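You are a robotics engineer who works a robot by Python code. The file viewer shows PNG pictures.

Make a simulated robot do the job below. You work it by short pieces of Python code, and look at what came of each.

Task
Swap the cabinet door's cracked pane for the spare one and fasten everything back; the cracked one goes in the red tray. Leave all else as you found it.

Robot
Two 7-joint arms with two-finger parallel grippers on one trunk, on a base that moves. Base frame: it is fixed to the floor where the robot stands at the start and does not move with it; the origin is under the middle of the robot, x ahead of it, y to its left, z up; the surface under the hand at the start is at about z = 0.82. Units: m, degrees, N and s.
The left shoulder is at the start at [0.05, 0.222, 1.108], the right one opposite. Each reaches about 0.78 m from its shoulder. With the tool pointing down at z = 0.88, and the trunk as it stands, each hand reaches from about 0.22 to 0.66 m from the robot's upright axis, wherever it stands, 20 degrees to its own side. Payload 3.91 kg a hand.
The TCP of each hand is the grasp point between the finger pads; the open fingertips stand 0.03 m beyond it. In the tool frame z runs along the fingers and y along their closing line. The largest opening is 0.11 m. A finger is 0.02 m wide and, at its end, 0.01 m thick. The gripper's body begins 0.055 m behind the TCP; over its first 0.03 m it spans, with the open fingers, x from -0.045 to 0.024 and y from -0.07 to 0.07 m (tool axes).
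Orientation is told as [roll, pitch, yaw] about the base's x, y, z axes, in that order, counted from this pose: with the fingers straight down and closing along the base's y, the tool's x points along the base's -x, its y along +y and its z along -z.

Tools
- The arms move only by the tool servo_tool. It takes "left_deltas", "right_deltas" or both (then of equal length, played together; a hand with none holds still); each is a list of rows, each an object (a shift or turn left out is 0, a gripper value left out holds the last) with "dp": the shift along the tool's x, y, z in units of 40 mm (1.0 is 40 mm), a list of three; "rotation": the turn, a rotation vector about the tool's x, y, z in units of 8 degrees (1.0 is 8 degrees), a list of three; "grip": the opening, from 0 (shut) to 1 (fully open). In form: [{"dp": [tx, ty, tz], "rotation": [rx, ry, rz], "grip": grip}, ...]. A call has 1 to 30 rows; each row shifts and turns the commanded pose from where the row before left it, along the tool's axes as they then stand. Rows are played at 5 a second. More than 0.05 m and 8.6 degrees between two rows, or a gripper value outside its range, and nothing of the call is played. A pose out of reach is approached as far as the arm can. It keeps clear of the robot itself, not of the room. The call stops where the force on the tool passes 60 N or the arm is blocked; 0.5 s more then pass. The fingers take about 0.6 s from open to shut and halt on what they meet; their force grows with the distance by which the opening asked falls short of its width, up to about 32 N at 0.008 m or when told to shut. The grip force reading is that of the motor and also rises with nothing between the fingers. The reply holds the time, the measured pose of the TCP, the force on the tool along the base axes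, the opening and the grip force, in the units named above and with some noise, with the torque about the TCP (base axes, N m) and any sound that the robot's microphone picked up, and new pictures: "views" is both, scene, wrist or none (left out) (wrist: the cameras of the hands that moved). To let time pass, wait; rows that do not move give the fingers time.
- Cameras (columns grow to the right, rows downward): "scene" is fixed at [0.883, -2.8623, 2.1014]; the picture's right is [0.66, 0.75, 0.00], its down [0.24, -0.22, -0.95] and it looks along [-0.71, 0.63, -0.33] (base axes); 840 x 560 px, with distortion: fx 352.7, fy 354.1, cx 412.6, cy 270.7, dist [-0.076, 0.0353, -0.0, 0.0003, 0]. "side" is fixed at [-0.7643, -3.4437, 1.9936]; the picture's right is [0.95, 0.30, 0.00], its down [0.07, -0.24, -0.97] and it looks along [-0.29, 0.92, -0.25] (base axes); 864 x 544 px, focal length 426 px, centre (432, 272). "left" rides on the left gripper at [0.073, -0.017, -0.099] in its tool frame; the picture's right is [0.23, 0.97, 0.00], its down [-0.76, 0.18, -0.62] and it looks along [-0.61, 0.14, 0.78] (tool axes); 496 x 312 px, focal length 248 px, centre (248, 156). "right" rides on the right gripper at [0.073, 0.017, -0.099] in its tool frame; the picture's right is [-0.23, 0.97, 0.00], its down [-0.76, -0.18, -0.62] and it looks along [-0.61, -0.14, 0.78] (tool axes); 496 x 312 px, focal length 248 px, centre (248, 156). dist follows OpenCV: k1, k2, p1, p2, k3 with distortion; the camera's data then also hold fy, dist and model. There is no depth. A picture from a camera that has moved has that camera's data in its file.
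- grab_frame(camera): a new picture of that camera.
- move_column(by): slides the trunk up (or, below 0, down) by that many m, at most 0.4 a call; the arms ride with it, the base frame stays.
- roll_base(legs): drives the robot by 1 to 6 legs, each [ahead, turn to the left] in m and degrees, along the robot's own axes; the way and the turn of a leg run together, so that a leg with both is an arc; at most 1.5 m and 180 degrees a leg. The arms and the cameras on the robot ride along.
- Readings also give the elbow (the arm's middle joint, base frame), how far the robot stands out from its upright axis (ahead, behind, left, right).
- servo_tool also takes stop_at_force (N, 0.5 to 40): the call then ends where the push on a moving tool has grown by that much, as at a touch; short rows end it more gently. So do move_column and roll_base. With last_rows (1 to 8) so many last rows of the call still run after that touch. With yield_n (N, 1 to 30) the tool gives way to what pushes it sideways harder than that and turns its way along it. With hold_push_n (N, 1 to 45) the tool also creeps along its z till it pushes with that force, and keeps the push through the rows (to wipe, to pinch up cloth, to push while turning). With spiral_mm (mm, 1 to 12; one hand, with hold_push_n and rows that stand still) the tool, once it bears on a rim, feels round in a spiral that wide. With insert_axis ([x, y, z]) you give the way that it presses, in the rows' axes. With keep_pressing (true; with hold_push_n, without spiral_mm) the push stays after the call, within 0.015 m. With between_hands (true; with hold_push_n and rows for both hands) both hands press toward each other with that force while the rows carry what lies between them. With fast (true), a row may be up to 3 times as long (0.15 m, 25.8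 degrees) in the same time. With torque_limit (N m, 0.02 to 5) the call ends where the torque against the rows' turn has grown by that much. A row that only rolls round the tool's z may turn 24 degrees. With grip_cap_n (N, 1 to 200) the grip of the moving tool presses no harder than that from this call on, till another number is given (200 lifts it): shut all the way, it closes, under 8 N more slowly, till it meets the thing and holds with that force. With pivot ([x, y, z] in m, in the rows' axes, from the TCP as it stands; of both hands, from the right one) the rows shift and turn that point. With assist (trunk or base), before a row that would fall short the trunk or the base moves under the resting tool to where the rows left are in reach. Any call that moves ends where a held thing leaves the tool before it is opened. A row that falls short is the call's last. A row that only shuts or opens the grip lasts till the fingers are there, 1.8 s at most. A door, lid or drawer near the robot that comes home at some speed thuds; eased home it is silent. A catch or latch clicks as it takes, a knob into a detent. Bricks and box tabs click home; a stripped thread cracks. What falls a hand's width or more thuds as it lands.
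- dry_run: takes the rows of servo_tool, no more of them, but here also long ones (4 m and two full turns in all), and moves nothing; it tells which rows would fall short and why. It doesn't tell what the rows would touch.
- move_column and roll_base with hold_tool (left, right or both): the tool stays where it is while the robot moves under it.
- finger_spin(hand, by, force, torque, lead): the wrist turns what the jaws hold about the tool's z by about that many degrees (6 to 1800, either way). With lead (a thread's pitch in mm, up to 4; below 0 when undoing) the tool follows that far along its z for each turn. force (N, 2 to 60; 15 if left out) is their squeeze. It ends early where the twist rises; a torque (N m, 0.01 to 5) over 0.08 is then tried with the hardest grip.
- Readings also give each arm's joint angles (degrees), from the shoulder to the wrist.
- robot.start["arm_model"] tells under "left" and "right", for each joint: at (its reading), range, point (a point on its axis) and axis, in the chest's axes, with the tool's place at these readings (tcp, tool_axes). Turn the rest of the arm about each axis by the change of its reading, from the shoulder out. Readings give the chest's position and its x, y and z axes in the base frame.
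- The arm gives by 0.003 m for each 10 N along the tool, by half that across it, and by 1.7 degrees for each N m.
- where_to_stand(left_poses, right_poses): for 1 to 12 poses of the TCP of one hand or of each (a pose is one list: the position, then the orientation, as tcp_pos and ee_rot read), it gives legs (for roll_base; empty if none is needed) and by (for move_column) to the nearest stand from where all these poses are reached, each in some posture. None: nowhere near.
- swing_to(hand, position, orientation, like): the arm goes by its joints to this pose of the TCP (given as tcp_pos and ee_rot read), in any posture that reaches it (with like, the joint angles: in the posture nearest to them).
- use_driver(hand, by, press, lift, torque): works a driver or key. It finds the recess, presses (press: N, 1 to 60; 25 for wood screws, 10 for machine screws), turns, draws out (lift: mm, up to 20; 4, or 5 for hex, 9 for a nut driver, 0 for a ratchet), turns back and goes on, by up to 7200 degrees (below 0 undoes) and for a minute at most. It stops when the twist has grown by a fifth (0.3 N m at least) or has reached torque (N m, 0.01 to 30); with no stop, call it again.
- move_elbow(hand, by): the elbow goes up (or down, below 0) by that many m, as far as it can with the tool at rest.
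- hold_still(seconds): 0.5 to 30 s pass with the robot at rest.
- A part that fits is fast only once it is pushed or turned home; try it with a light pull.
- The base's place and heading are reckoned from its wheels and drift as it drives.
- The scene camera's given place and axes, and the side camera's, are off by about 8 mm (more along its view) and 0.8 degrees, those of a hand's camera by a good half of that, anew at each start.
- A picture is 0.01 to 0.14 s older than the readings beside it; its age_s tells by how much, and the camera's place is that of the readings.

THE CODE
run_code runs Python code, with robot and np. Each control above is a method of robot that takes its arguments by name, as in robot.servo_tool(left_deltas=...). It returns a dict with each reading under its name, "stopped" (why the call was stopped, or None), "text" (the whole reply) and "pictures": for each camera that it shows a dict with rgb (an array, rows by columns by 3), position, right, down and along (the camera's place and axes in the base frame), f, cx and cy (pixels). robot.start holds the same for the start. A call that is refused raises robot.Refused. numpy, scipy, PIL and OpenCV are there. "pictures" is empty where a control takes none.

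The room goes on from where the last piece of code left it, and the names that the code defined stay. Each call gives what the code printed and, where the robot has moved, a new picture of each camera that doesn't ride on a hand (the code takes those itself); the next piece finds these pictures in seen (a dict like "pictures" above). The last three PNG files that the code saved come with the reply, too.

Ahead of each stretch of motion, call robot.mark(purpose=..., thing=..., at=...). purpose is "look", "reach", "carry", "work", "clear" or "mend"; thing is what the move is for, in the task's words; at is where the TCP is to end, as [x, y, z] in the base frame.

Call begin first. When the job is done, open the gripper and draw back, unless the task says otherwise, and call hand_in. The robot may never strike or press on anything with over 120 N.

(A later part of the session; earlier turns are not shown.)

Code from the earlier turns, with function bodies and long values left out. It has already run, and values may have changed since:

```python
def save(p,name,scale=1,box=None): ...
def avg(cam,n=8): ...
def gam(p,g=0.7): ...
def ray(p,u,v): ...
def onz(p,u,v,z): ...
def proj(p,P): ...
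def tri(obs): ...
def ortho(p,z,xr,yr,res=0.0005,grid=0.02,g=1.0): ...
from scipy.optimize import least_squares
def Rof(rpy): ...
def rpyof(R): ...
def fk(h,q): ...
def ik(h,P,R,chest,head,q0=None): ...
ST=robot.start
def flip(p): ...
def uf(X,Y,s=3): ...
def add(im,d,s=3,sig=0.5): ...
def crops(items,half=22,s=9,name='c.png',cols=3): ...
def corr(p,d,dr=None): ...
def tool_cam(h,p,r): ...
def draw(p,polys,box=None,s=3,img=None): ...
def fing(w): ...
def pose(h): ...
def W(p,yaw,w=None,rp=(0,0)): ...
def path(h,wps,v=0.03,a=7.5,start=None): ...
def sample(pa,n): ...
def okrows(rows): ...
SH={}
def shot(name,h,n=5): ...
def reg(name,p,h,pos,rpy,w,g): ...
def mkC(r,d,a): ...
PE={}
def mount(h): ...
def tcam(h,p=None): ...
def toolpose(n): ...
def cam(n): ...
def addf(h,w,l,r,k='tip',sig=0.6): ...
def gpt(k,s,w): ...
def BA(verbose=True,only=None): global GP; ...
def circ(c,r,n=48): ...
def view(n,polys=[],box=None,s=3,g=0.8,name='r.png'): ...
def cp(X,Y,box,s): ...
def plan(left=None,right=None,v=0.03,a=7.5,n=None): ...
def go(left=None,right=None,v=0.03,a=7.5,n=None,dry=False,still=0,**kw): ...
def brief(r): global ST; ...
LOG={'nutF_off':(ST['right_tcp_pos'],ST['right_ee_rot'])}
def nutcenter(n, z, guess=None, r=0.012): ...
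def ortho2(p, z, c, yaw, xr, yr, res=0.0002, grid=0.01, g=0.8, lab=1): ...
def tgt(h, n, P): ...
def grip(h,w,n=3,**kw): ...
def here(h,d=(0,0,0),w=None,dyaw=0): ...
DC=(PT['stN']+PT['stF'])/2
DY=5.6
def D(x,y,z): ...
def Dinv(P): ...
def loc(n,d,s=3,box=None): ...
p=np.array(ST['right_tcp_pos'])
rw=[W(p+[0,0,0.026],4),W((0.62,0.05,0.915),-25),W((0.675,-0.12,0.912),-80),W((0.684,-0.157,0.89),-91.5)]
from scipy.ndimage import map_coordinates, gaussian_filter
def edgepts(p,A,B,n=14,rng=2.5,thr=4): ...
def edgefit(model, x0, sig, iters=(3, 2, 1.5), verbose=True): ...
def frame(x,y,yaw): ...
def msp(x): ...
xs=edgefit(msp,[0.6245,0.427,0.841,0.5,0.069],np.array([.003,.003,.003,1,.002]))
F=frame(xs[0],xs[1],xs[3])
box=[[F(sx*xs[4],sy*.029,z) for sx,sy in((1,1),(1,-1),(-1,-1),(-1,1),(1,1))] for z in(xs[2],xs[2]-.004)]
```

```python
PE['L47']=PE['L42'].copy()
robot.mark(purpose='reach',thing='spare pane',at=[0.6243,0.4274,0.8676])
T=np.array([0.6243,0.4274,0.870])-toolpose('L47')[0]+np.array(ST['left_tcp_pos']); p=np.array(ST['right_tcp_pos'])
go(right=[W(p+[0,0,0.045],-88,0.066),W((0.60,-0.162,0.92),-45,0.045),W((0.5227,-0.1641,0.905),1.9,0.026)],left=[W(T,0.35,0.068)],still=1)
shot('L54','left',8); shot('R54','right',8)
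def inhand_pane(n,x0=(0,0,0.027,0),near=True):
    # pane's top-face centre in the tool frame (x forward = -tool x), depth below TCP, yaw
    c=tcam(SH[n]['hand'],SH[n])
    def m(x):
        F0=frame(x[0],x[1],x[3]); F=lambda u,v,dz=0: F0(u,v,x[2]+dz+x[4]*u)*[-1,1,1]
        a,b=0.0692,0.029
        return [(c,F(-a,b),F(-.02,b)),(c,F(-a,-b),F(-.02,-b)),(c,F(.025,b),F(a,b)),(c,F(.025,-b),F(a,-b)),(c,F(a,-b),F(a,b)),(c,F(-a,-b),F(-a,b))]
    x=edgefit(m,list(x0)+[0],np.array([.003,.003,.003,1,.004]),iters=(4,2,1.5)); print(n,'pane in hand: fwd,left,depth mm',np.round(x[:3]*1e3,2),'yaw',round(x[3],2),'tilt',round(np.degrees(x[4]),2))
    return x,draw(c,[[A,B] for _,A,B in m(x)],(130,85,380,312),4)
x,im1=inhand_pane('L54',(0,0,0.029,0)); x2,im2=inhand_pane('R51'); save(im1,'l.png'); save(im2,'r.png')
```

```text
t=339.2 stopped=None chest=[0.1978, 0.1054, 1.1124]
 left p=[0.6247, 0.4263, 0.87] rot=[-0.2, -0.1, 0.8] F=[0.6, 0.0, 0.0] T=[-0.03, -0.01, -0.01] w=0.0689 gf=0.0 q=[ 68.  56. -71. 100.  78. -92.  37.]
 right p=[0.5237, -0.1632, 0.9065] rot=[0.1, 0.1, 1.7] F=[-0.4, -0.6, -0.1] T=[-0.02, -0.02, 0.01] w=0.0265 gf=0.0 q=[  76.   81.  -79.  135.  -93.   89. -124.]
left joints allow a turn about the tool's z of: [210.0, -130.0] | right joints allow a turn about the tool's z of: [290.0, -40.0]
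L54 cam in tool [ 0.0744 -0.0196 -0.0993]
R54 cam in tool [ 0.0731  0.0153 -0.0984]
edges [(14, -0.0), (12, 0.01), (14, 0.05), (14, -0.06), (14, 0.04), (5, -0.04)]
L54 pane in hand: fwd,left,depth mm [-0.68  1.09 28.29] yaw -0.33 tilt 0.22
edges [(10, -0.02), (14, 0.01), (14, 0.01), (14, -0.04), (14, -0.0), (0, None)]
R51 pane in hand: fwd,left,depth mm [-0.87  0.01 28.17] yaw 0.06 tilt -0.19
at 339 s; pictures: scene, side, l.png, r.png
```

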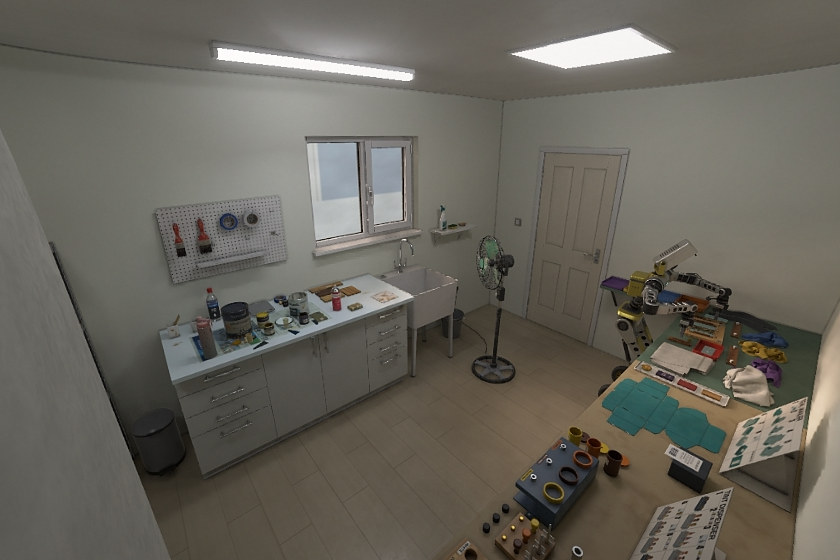

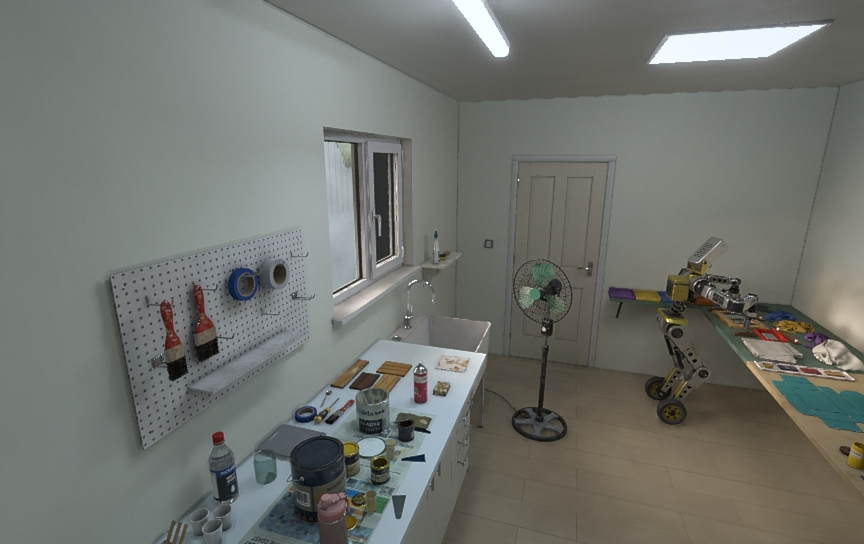

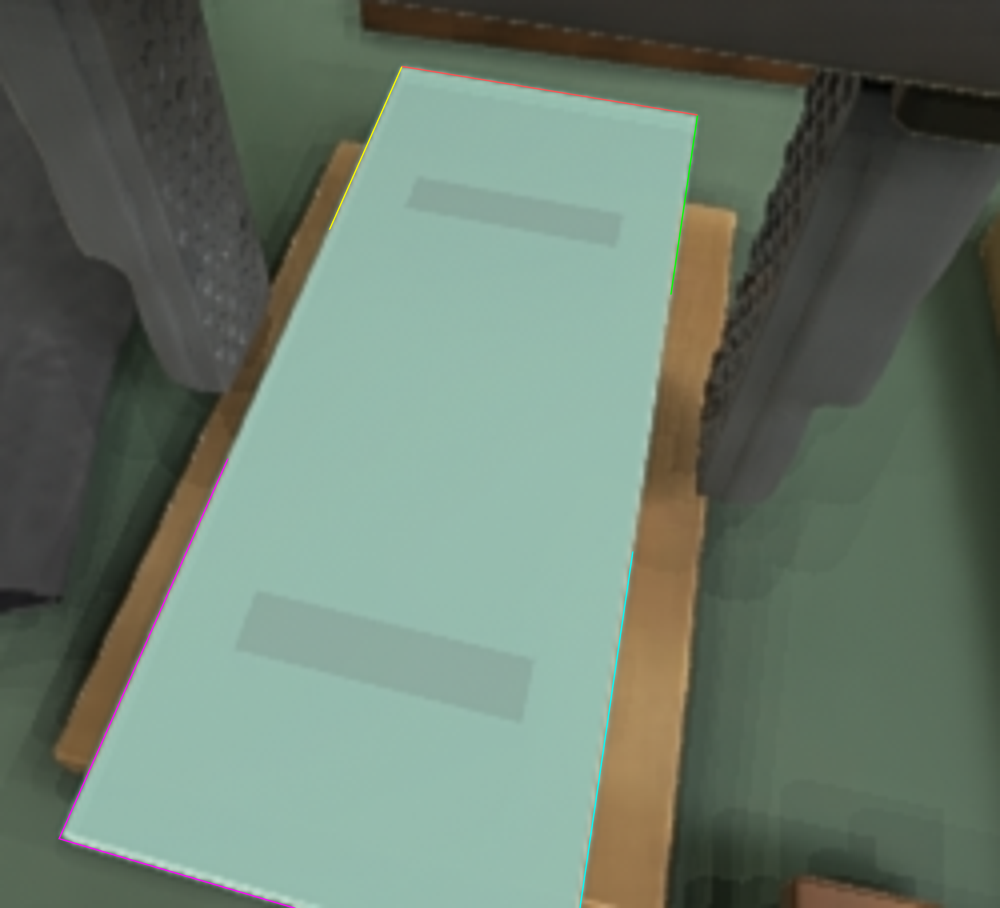

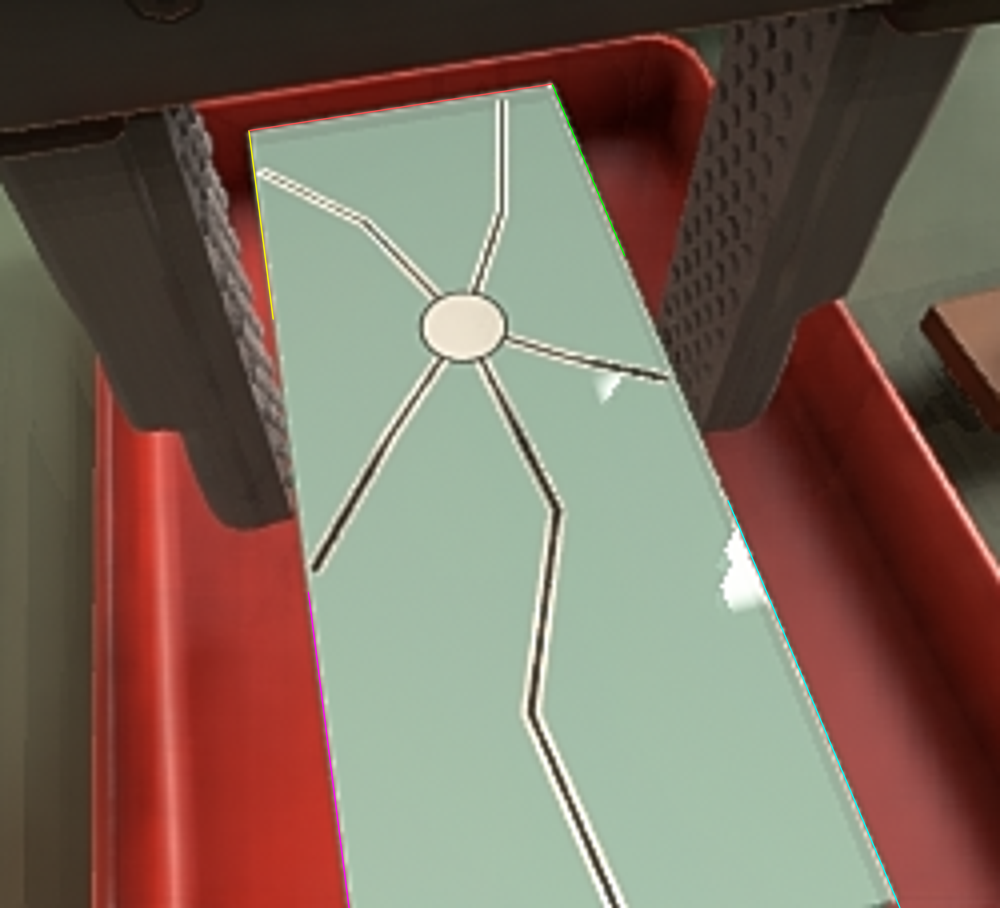

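```python
go(left=[here('left',(-0.0005,0.001,-0.0018),w=0.063,dyaw=-0.3)],n=2)
grip('left',0.0,n=3,grip_cap_n=13); shot('L55','left',8)
x,im=inhand_pane('L55')
robot.mark(purpose='carry',thing='spare pane',at=D(0,0,0.8585).tolist())
go(left=[here('left',(0,0,0.012))],v=0.006,still=1); shot('L56','left',8)
x,im=inhand_pane('L56'); view('L56',name='l.png');
```

```text
t=339.8 stopped=None chest=[0.1978, 0.1054, 1.1124]
 left p=[0.6241, 0.4271, 0.8685] rot=[-0.3, -0.1, 0.3] F=[-0.4, -0.6, 0.1] T=[0.03, -0.01, 0.01] w=0.0629 gf=0.1 q=[ 68.  56. -71. 100.  78. -92.  36.]
left joints allow a turn about the tool's z of: [210.0, -140.0]
t=341.2 stopped=None chest=[0.1978, 0.1054, 1.1124]
 left p=[0.624, 0.427, 0.8684] rot=[-0.2, -0.1, 0.3] F=[-0.5, -0.1, -0.3] T=[0.02, -0.02, 0.02] w=0.0572 gf=12.4 q=[ 68.  56. -71. 100.  78. -92.  36.]
left joints allow a turn about the tool's z of: [210.0, -140.0]
L55 cam in tool [ 0.0739 -0.0184 -0.0999]
edges [(14, 0.01), (12, -0.06), (14, 0.06), (14, -0.04), (14, 0.05), (4, -0.03)]
L55 pane in hand: fwd,left,depth mm [-0.94 -0.19 26.28] yaw 0.11 tilt 0.22
t=342.3 stopped=None chest=[0.1978, 0.1054, 1.1124]
 left p=[0.6253, 0.4266, 0.8806] rot=[-0.2, -0.1, 0.3] F=[-0.2, 0.4, -1.7] T=[0.02, -0.01, -0.02] w=0.0572 gf=12.3 q=[ 69.  56. -70. 100.  79. -94.  37.]
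left joints allow a turn about the tool's z of: [210.0, -130.0]
L56 cam in tool [ 0.074  -0.0188 -0.0987]
edges [(10, 0.02), (12, -0.06), (14, 0.02), (14, -0.06), (14, 0.02), (4, -0.01)]
L56 pane in hand: fwd,left,depth mm [-0.93 -0.2  26.23] yaw 0.1 tilt 0.12
at 342 s; pictures: scene, side, l.png
```

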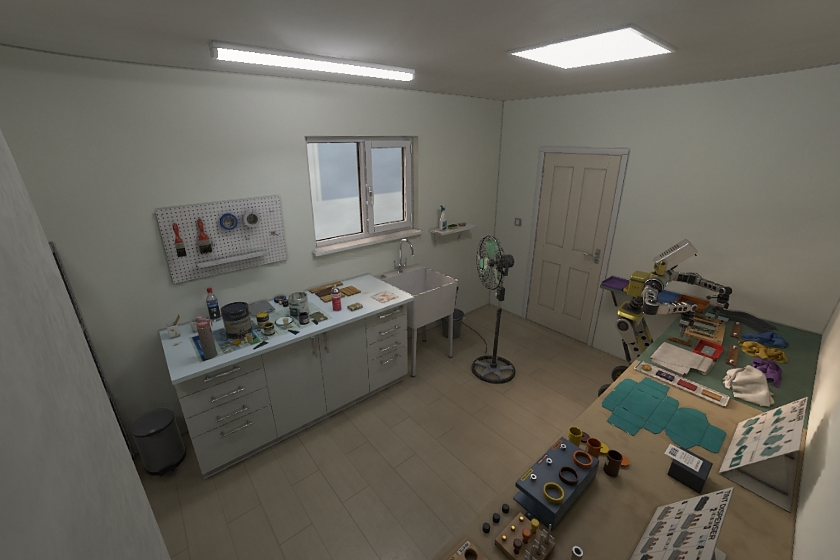

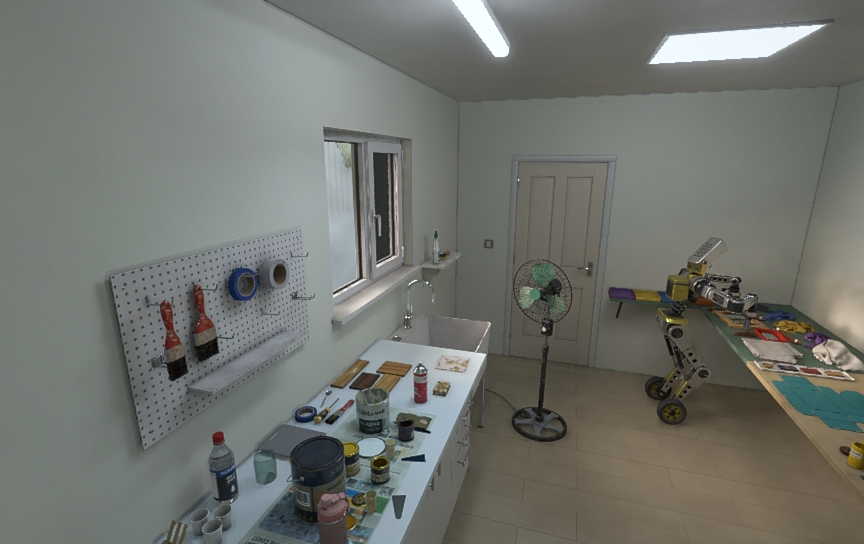

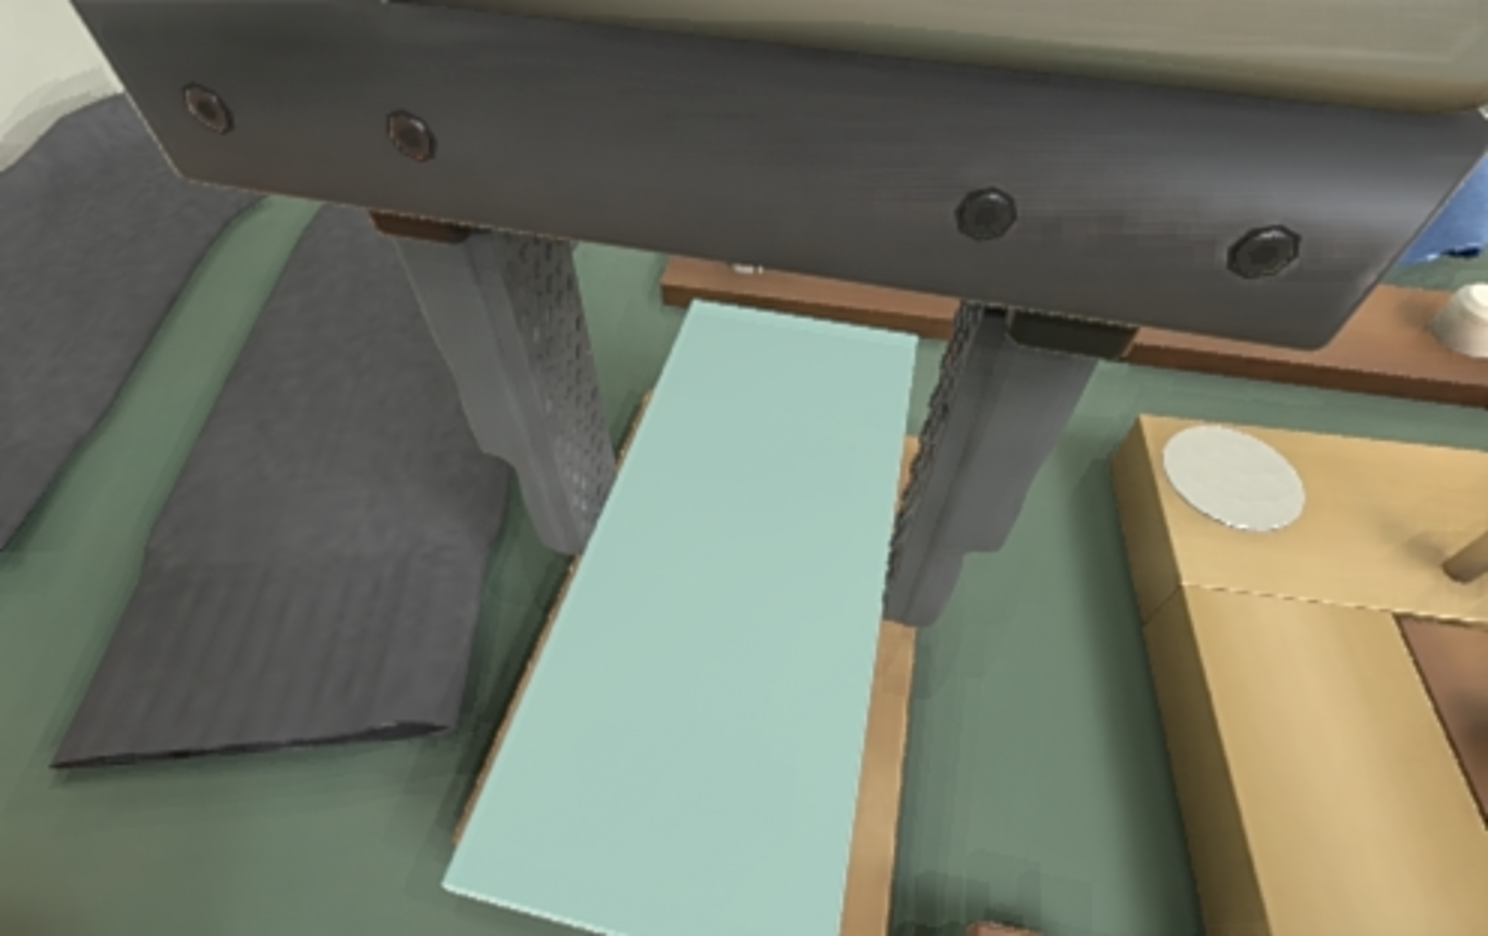

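```python
p=np.array(ST['left_tcp_pos'])
lw=[W((0.62,0.40,0.908),1),W(D(0.001,0.04,0.905),5.2),W(D(0.001,0,0.878),5.5)]
go(left=lw,v=0.022,still=2); shot('L57','left',10); view('L57',name='l.png');
```

```text
t=345.8 stopped=None chest=[0.1978, 0.1054, 1.1125]
 left p=[0.5926, 0.1595, 0.8764] rot=[0.2, -0.1, 5.0] F=[0.4, -0.2, -0.1] T=[-0.01, 0.01, -0.02] w=0.0572 gf=12.5 q=[ 74.  19. -81. 101.  76. -97.  81.]
left joints allow a turn about the tool's z of: [250.0, -100.0]
L57 cam in tool [ 0.0754 -0.0185 -0.0999]
at 346 s; pictures: scene, side, l.png
```

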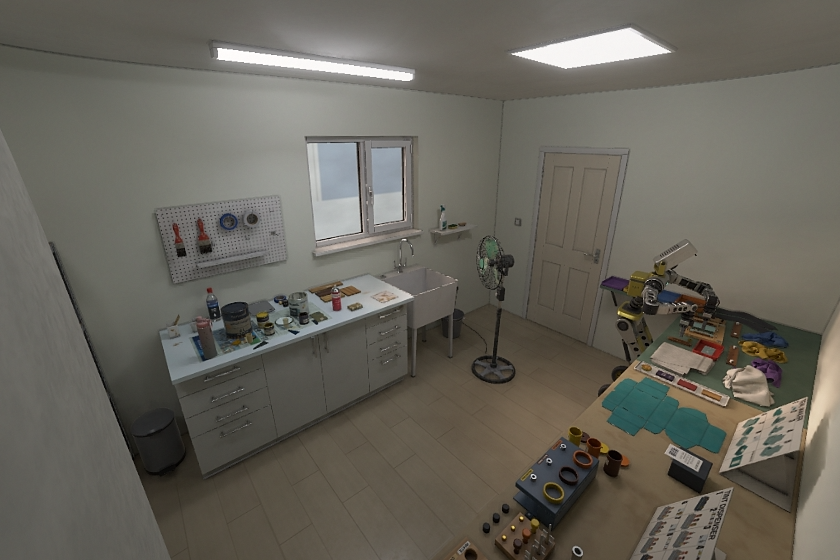

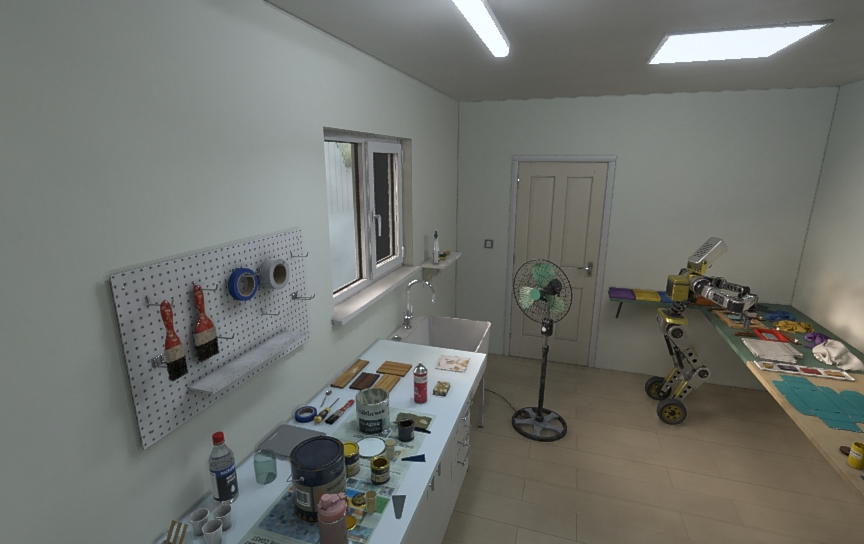

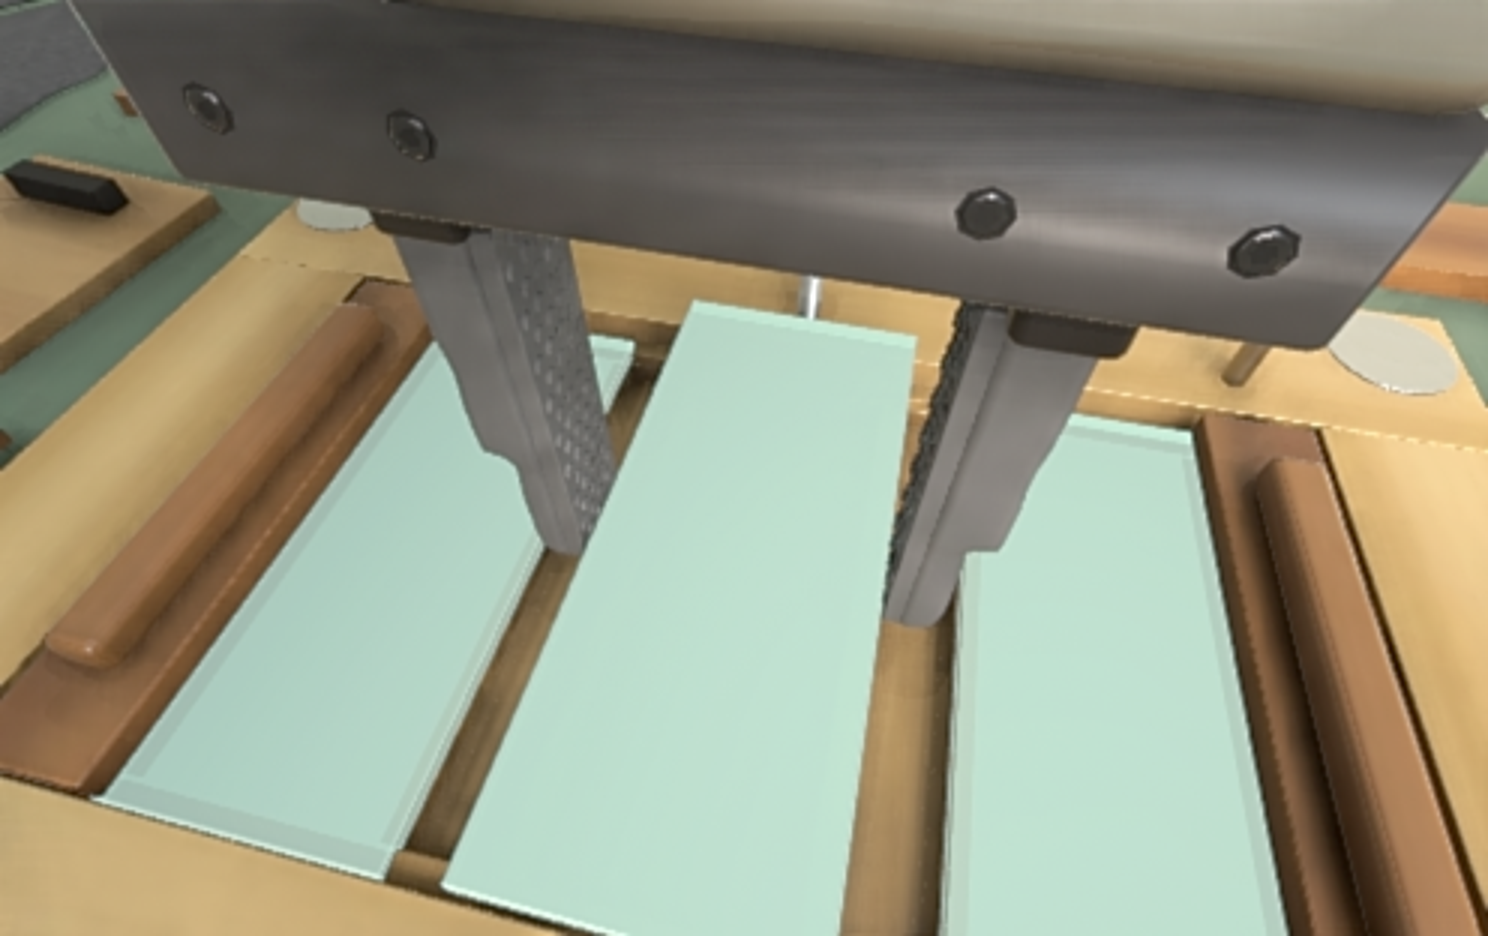

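```python
def eloc(n,segs,show=True,name='l.png',extra=[],box=None,s=3,iters=(3,2,1.5)):
    S=[(D(*(np.array(a)/1e3)),D(*(np.array(b)/1e3))) for a,b in segs]
    def m(x):
        PE[n]=x; c=cam(n); return [(c,A,B) for A,B in S]
    x=edgefit(m,np.zeros(6),np.array([.0012,.0012,.0012,.002,.002,.003]),iters=iters); m(x); t,R=toolpose(n)
    print(n,'dev mm',np.round(x[:3]*1e3,1),'door',Dinv(t),'rpy',np.round(rpyof(R),2))
    if show: view(n,[[A,B] for A,B in S]+extra,box,s,name=name)
zp=831.5; zb=827.5; zf=839
segs=[((-65,47,zb),(-5,47,zb)),((-65,-47,zp),(-5,-47,zp)),((-69.2,50,zp),(-69.2,100,zp)),((69.2,-68,zp),(69.2,-98,zp)),((69.2,48,zp),(69.2,58,zp)),
 ((-60,101.3,zp),(60,101.3,zp)),((-30,-101.3,zp),(60,-101.3,zp)),((0,170,zf),(110,170,zf)),((0,-128.2,zf),(65,-128.2,zf)),((70.3,-75,zf),(70.3,-125,zf))]
eloc('L57',segs)
xp,_=inhand_pane('L57')
t,R=toolpose('L57')
def pane_world(t,R,x):
    F0=frame(x[0],x[1],x[3]); return [t+R@(F0(u,v,x[2]+x[4]*u)*[-1,1,1]) for u,v in((.0692,.029),(.0692,-.029),(-.0692,-.029),(-.0692,.029))]
print([Dinv(P).tolist() for P in pane_world(t,R,xp)])
save(np.vstack([ortho2(cam('L57'),z,DC,DY,(-0.08,-0.05),(-0.02,0.11),0.0001,0.005,lab=2) for z in(0.8315,0.839,0.850)]),'a.png')
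```

```text
edges [(14, -0.24), (7, 1.91), (14, -0.11), (14, -0.17), (14, 0.28), (14, 0.35), (14, -0.13), (14, 0.05), (14, -0.02), (14, 0.17)]
L57 dev mm [-0.3 -0.2 -1.2] door [  0.4   0.5 875.2] rpy [-0.02 -0.51  5.23]
edges [(14, -0.01), (12, 0.0), (14, 0.08), (14, -0.04), (14, 0.06), (4, -0.05)]
L57 pane in hand: fwd,left,depth mm [-0.97 -0.13 26.32] yaw 0.11 tilt 0.17
[[69.0, 29.1, 849.3], [68.8, -28.9, 849.3], [-69.6, -28.3, 848.5], [-69.4, 29.7, 848.4]]
at 346 s; pictures: l.png, a.png
```

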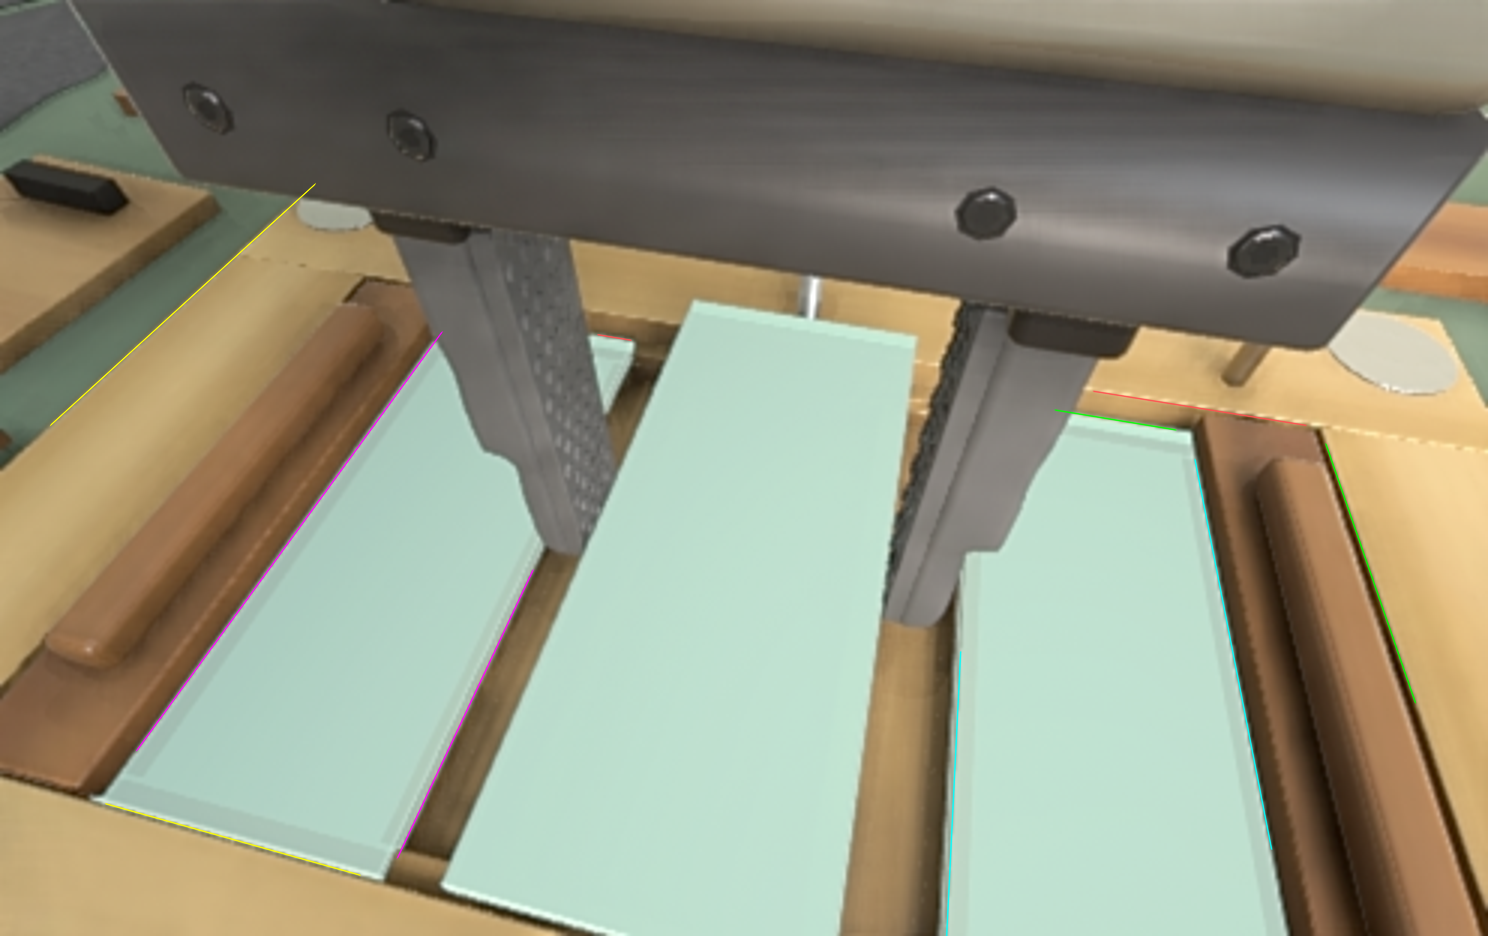

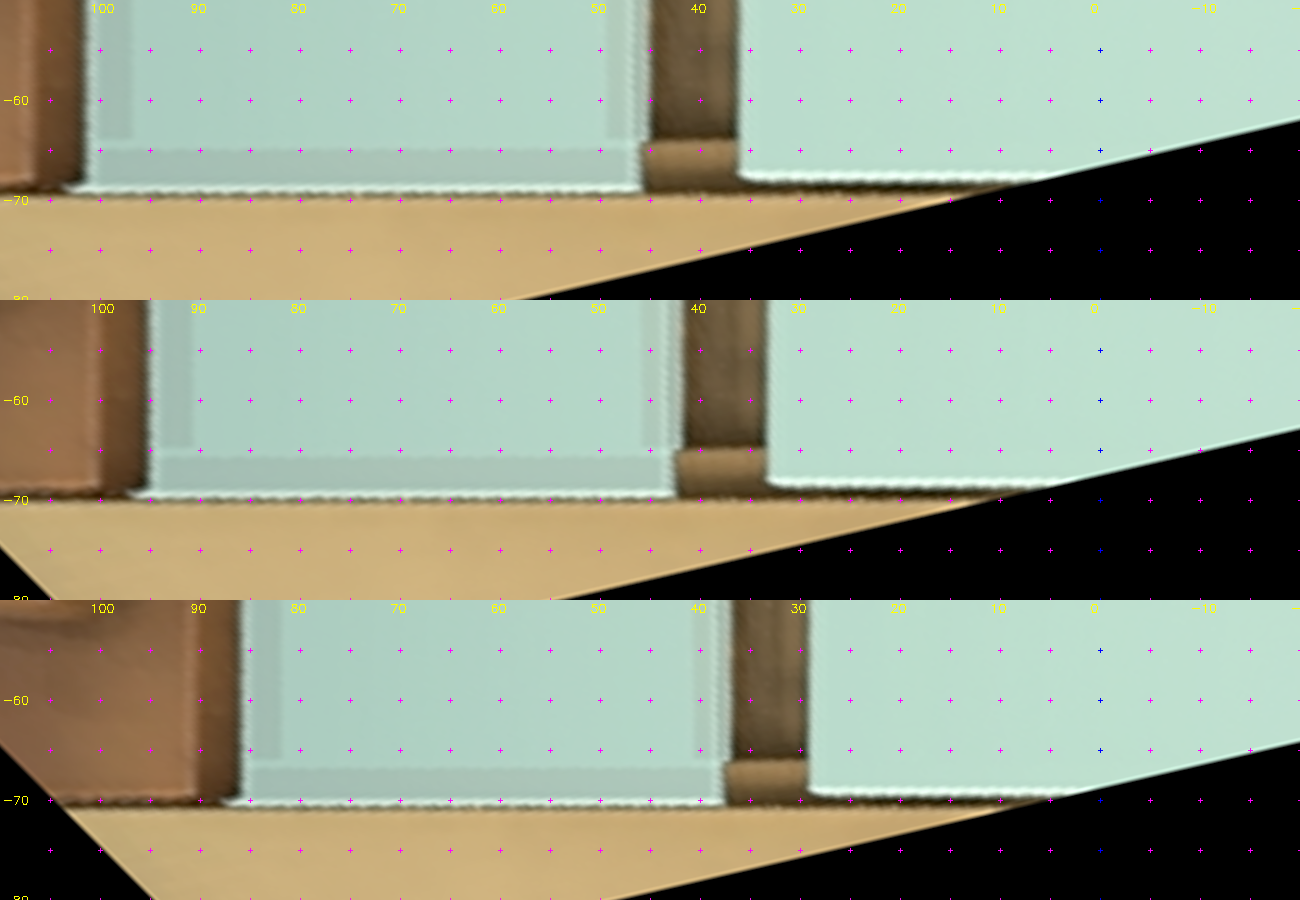

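```python
def dvec(dx,dy,dz): return (D(dx/1e3,dy/1e3,0)-D(0,0,0))+[0,0,dz/1e3]
go(left=[here('left',dvec(0.3,-0.4,-4.5),dyaw=0.28)],n=3,still=2); shot('L58','left',10)
segs=[((-65,47,zb),(-5,47,zb)),((-69.2,50,zp),(-69.2,100,zp)),((69.2,-72,zp),(69.2,-98,zp)),((69.2,48,zp),(69.2,56,zp)),
 ((-60,101.3,zp),(60,101.3,zp)),((-30,-101.3,zp),(60,-101.3,zp)),((0,170,zf),(100,170,zf)),((0,-128.2,zf),(65,-128.2,zf)),((70.3,-75,zf),(70.3,-125,zf))]
eloc('L58',segs); t,R=toolpose('L58'); print([Dinv(P).tolist() for P in pane_world(t,R,xp)])
save(np.vstack([ortho2(cam('L58'),z,DC,DY,(-0.08,-0.05),(-0.02,0.11),0.0001,0.005,lab=2) for z in(0.8315,0.839,0.844)]),'a.png')
```

```text
t=346.9 stopped=None chest=[0.1979, 0.1054, 1.1125]
 left p=[0.5933, 0.1599, 0.8718] rot=[0.1, 0.0, 5.4] F=[-0.3, 0.0, -1.5] T=[0.04, 0.0, 0.0] w=0.0572 gf=12.6 q=[ 74.  19. -81. 101.  75. -97.  81.]
left joints allow a turn about the tool's z of: [250.0, -100.0]
L58 cam in tool [ 0.0757 -0.0188 -0.1006]
edges [(14, -0.14), (14, -0.11), (14, -0.15), (14, 0.34), (14, 0.38), (14, -0.06), (14, 0.02), (14, -0.03), (14, 0.13)]
L58 dev mm [-0.9 -0.4  0.1] door [  0.6   0.7 871.9] rpy [-0.07 -0.54  5.71]
[[68.9, 29.8, 846.0], [69.2, -28.2, 846.0], [-69.2, -28.8, 845.2], [-69.5, 29.2, 845.1]]
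at 347 s; pictures: scene, side, l.png, a.png
```

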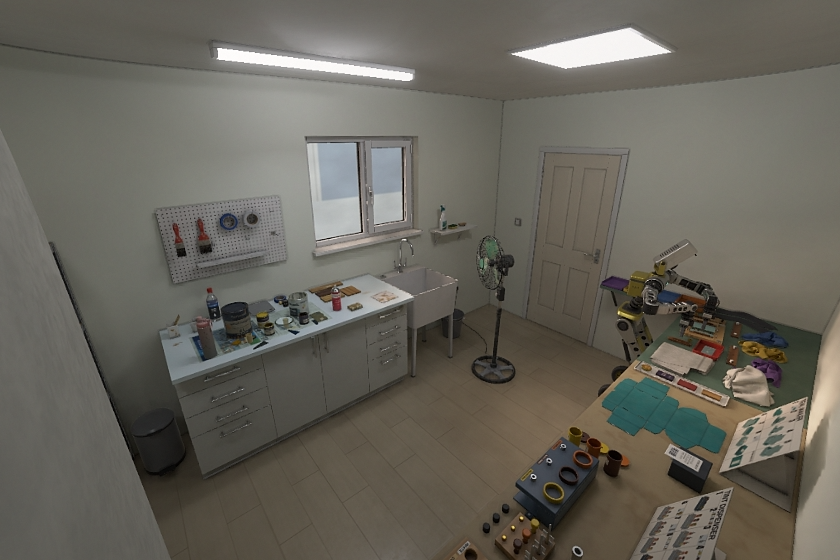

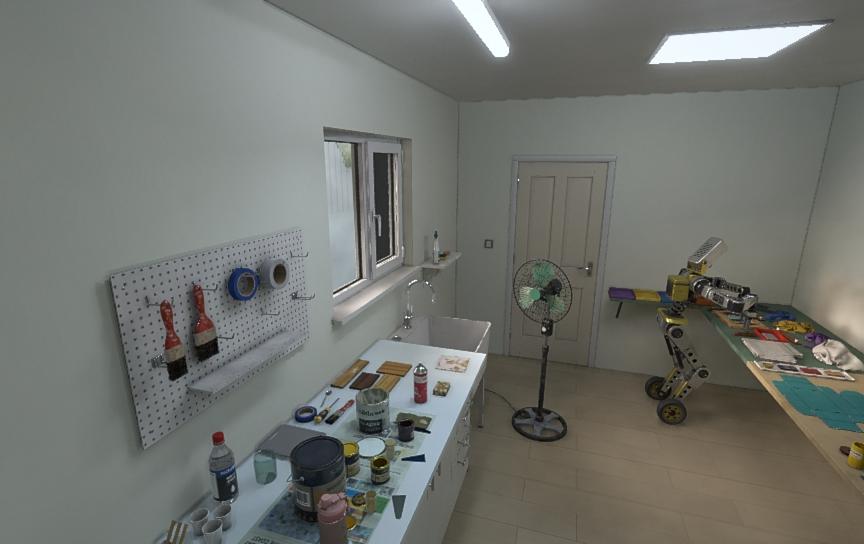

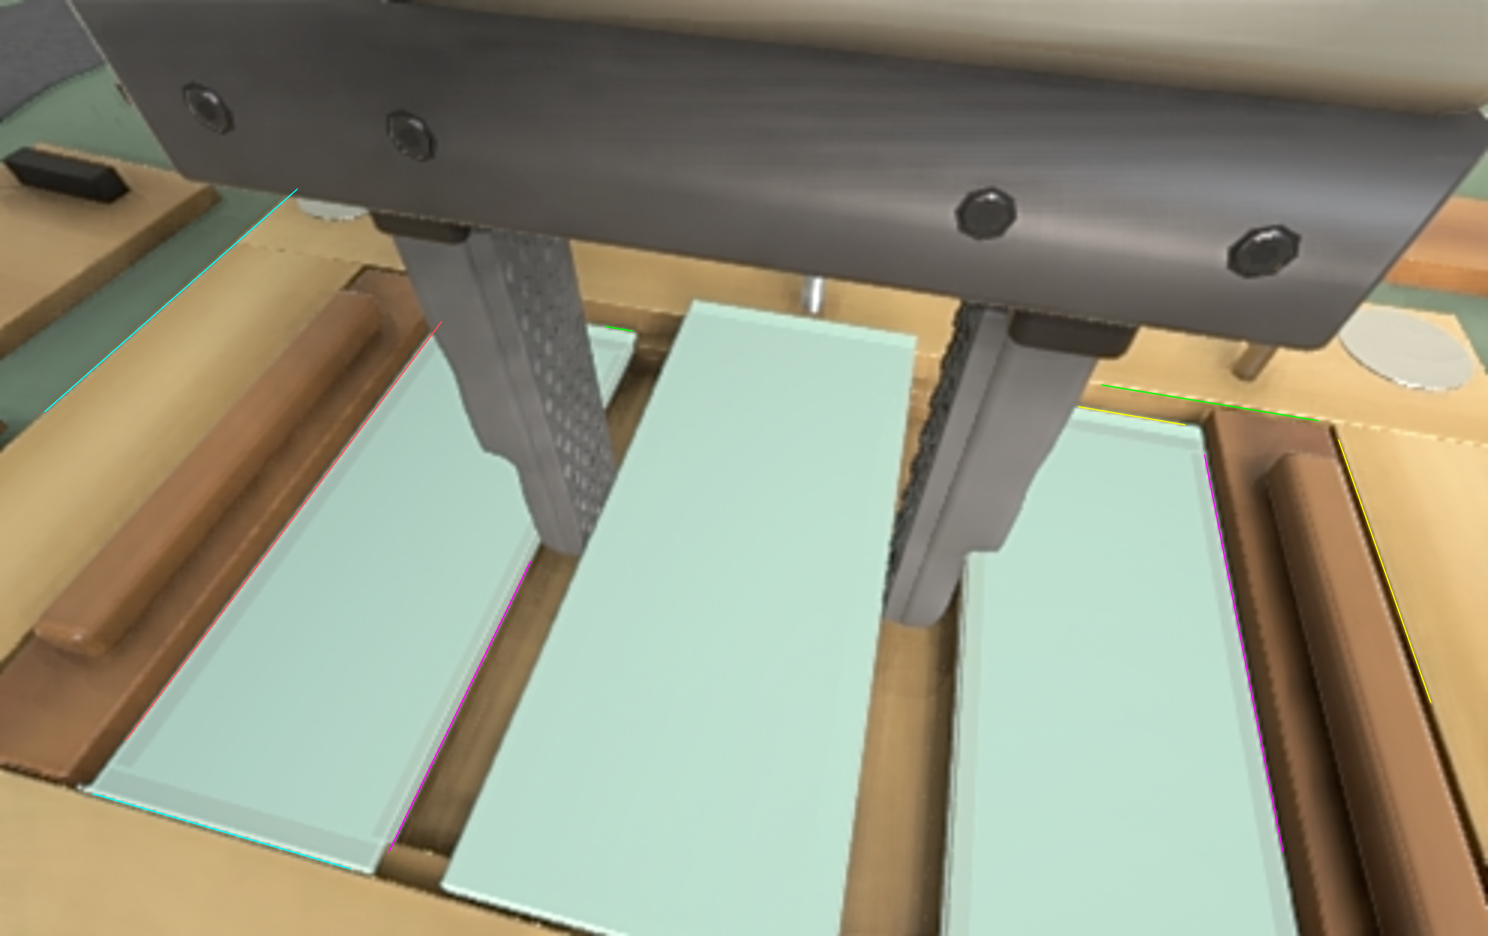

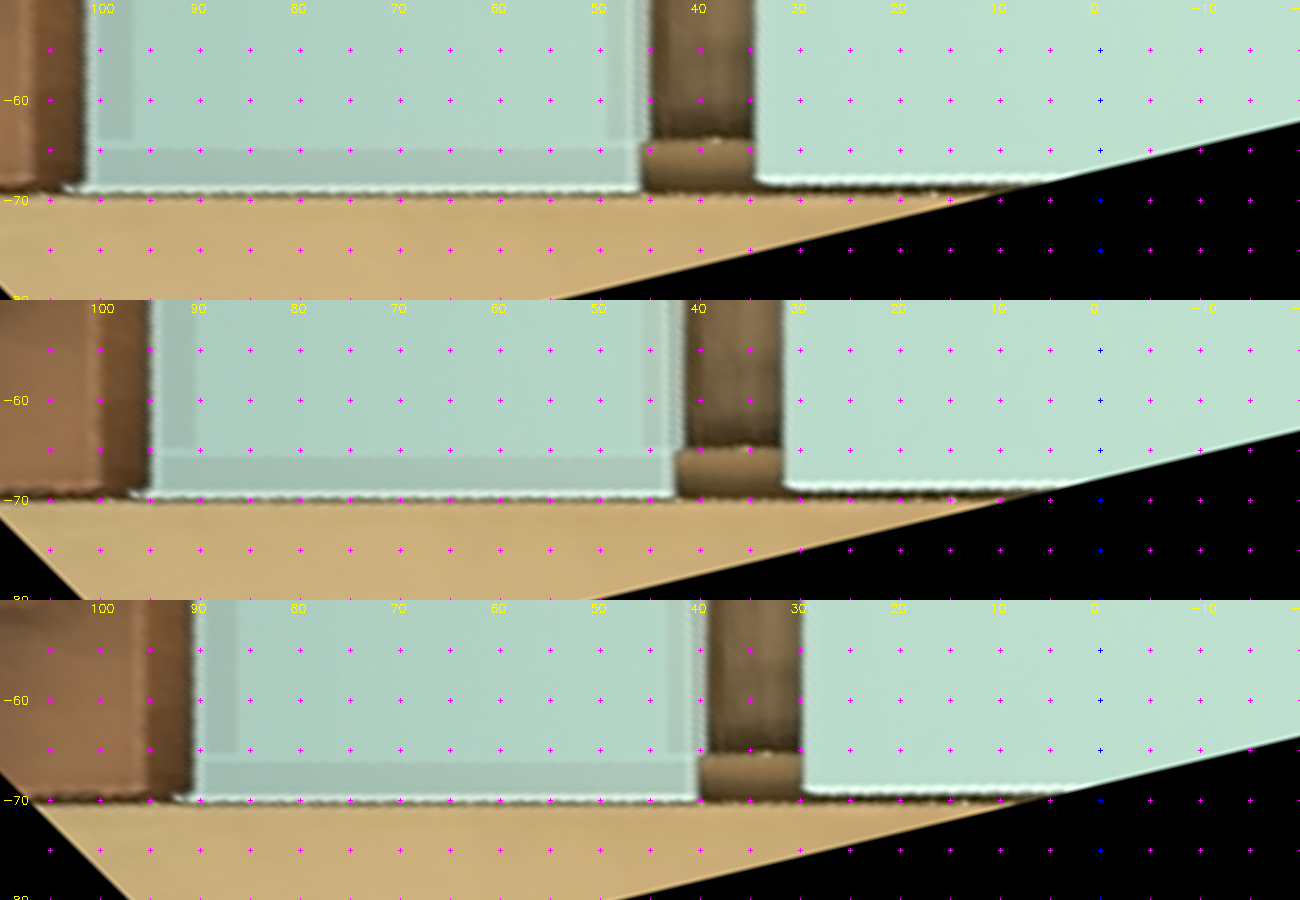

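```python
go(left=[here('left',dvec(0.1,-0.4,-7.5))],v=0.002,stop_at_force=2.5); shot('L59','left',8)
x,_=inhand_pane('L59')
if ST['stopped'] is None and abs(x[4]-xp[4])<0.01:
    go(left=[here('left',dvec(0,0,-8.5))],v=0.002,stop_at_force=2.5)
shot('L60','left',10); x,_=inhand_pane('L60')
segs=[((-65,47,zb),(-20,47,zb)),((-69.2,50,zp),(-69.2,100,zp)),((69.2,-76,zp),(69.2,-98,zp)),
 ((-60,101.3,zp),(50,101.3,zp)),((-20,-101.3,zp),(60,-101.3,zp)),((20,170,zf),(80,170,zf)),((0,-128.2,zf),(65,-128.2,zf)),((70.3,-78,zf),(70.3,-125,zf))]
eloc('L60',segs); t,R=toolpose('L60'); print([Dinv(P).tolist() for P in pane_world(t,R,x)])
save(ortho2(cam('L60'),0.8315,DC,DY,(-0.08,0.08),(-0.11,0.11),0.00017,0.01),'a.png')
```

```text
t=348.4 stopped=None chest=[0.1979, 0.1054, 1.1125]
 left p=[0.5918, 0.1594, 0.8636] rot=[0.2, 0.0, 5.4] F=[0.6, 0.0, -1.4] T=[0.01, 0.02, 0.0] w=0.0572 gf=13.1 q=[ 73.  19. -81. 101.  74. -96.  81.]
left joints allow a turn about the tool's z of: [250.0, -100.0]
L59 cam in tool [ 0.0745 -0.0198 -0.1003]
edges [(14, 0.01), (12, -0.0), (14, 0.05), (14, -0.02), (14, 0.04), (4, -0.04)]
L59 pane in hand: fwd,left,depth mm [-0.9  -0.13 26.24] yaw 0.13 tilt 0.2
t=350.2 stopped=stopped in row 6 (left hand): the force on the tool changed by as much as was asked; the commanded pose now lies on the row's line, as far along as the tool got chest=[0.1978, 0.1054, 1.1124]
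 left p=[0.5921, 0.1605, 0.8583] rot=[0.1, 0.0, 5.4] F=[-0.7, 0.1, -0.1] T=[-0.04, 0.03, -0.02] w=0.0572 gf=12.1 q=[ 72.  19. -82. 100.  74. -95.  80.]
left joints allow a turn about the tool's z of: [250.0, -100.0] | stopped in row 6 (left hand): the force on the tool changed by as much as was asked; the commanded pose now lies on the row's line, as far along as the tool got
L60 cam in tool [ 0.075  -0.0206 -0.0987]
edges [(14, 0.0), (12, -0.03), (14, 0.11), (14, -0.1), (14, 0.07), (4, -0.07)]
L60 pane in hand: fwd,left,depth mm [-0.86 -0.16 26.27] yaw 0.11 tilt 0.22
edges [(14, -0.13), (14, -0.04), (14, -0.23), (14, 0.35), (14, -0.07), (14, -0.08), (13, 1.7), (14, 0.2)]
L60 dev mm [ 0.6 -0.9 -0.8] door [  0.8   0.8 857.5] rpy [-0.13 -0.34  5.73]
[[69.2, 29.9, 831.3], [69.4, -28.1, 831.4], [-69.0, -28.7, 831.2], [-69.2, 29.3, 831.0]]
at 350 s; pictures: scene, side, l.png, a.png
```

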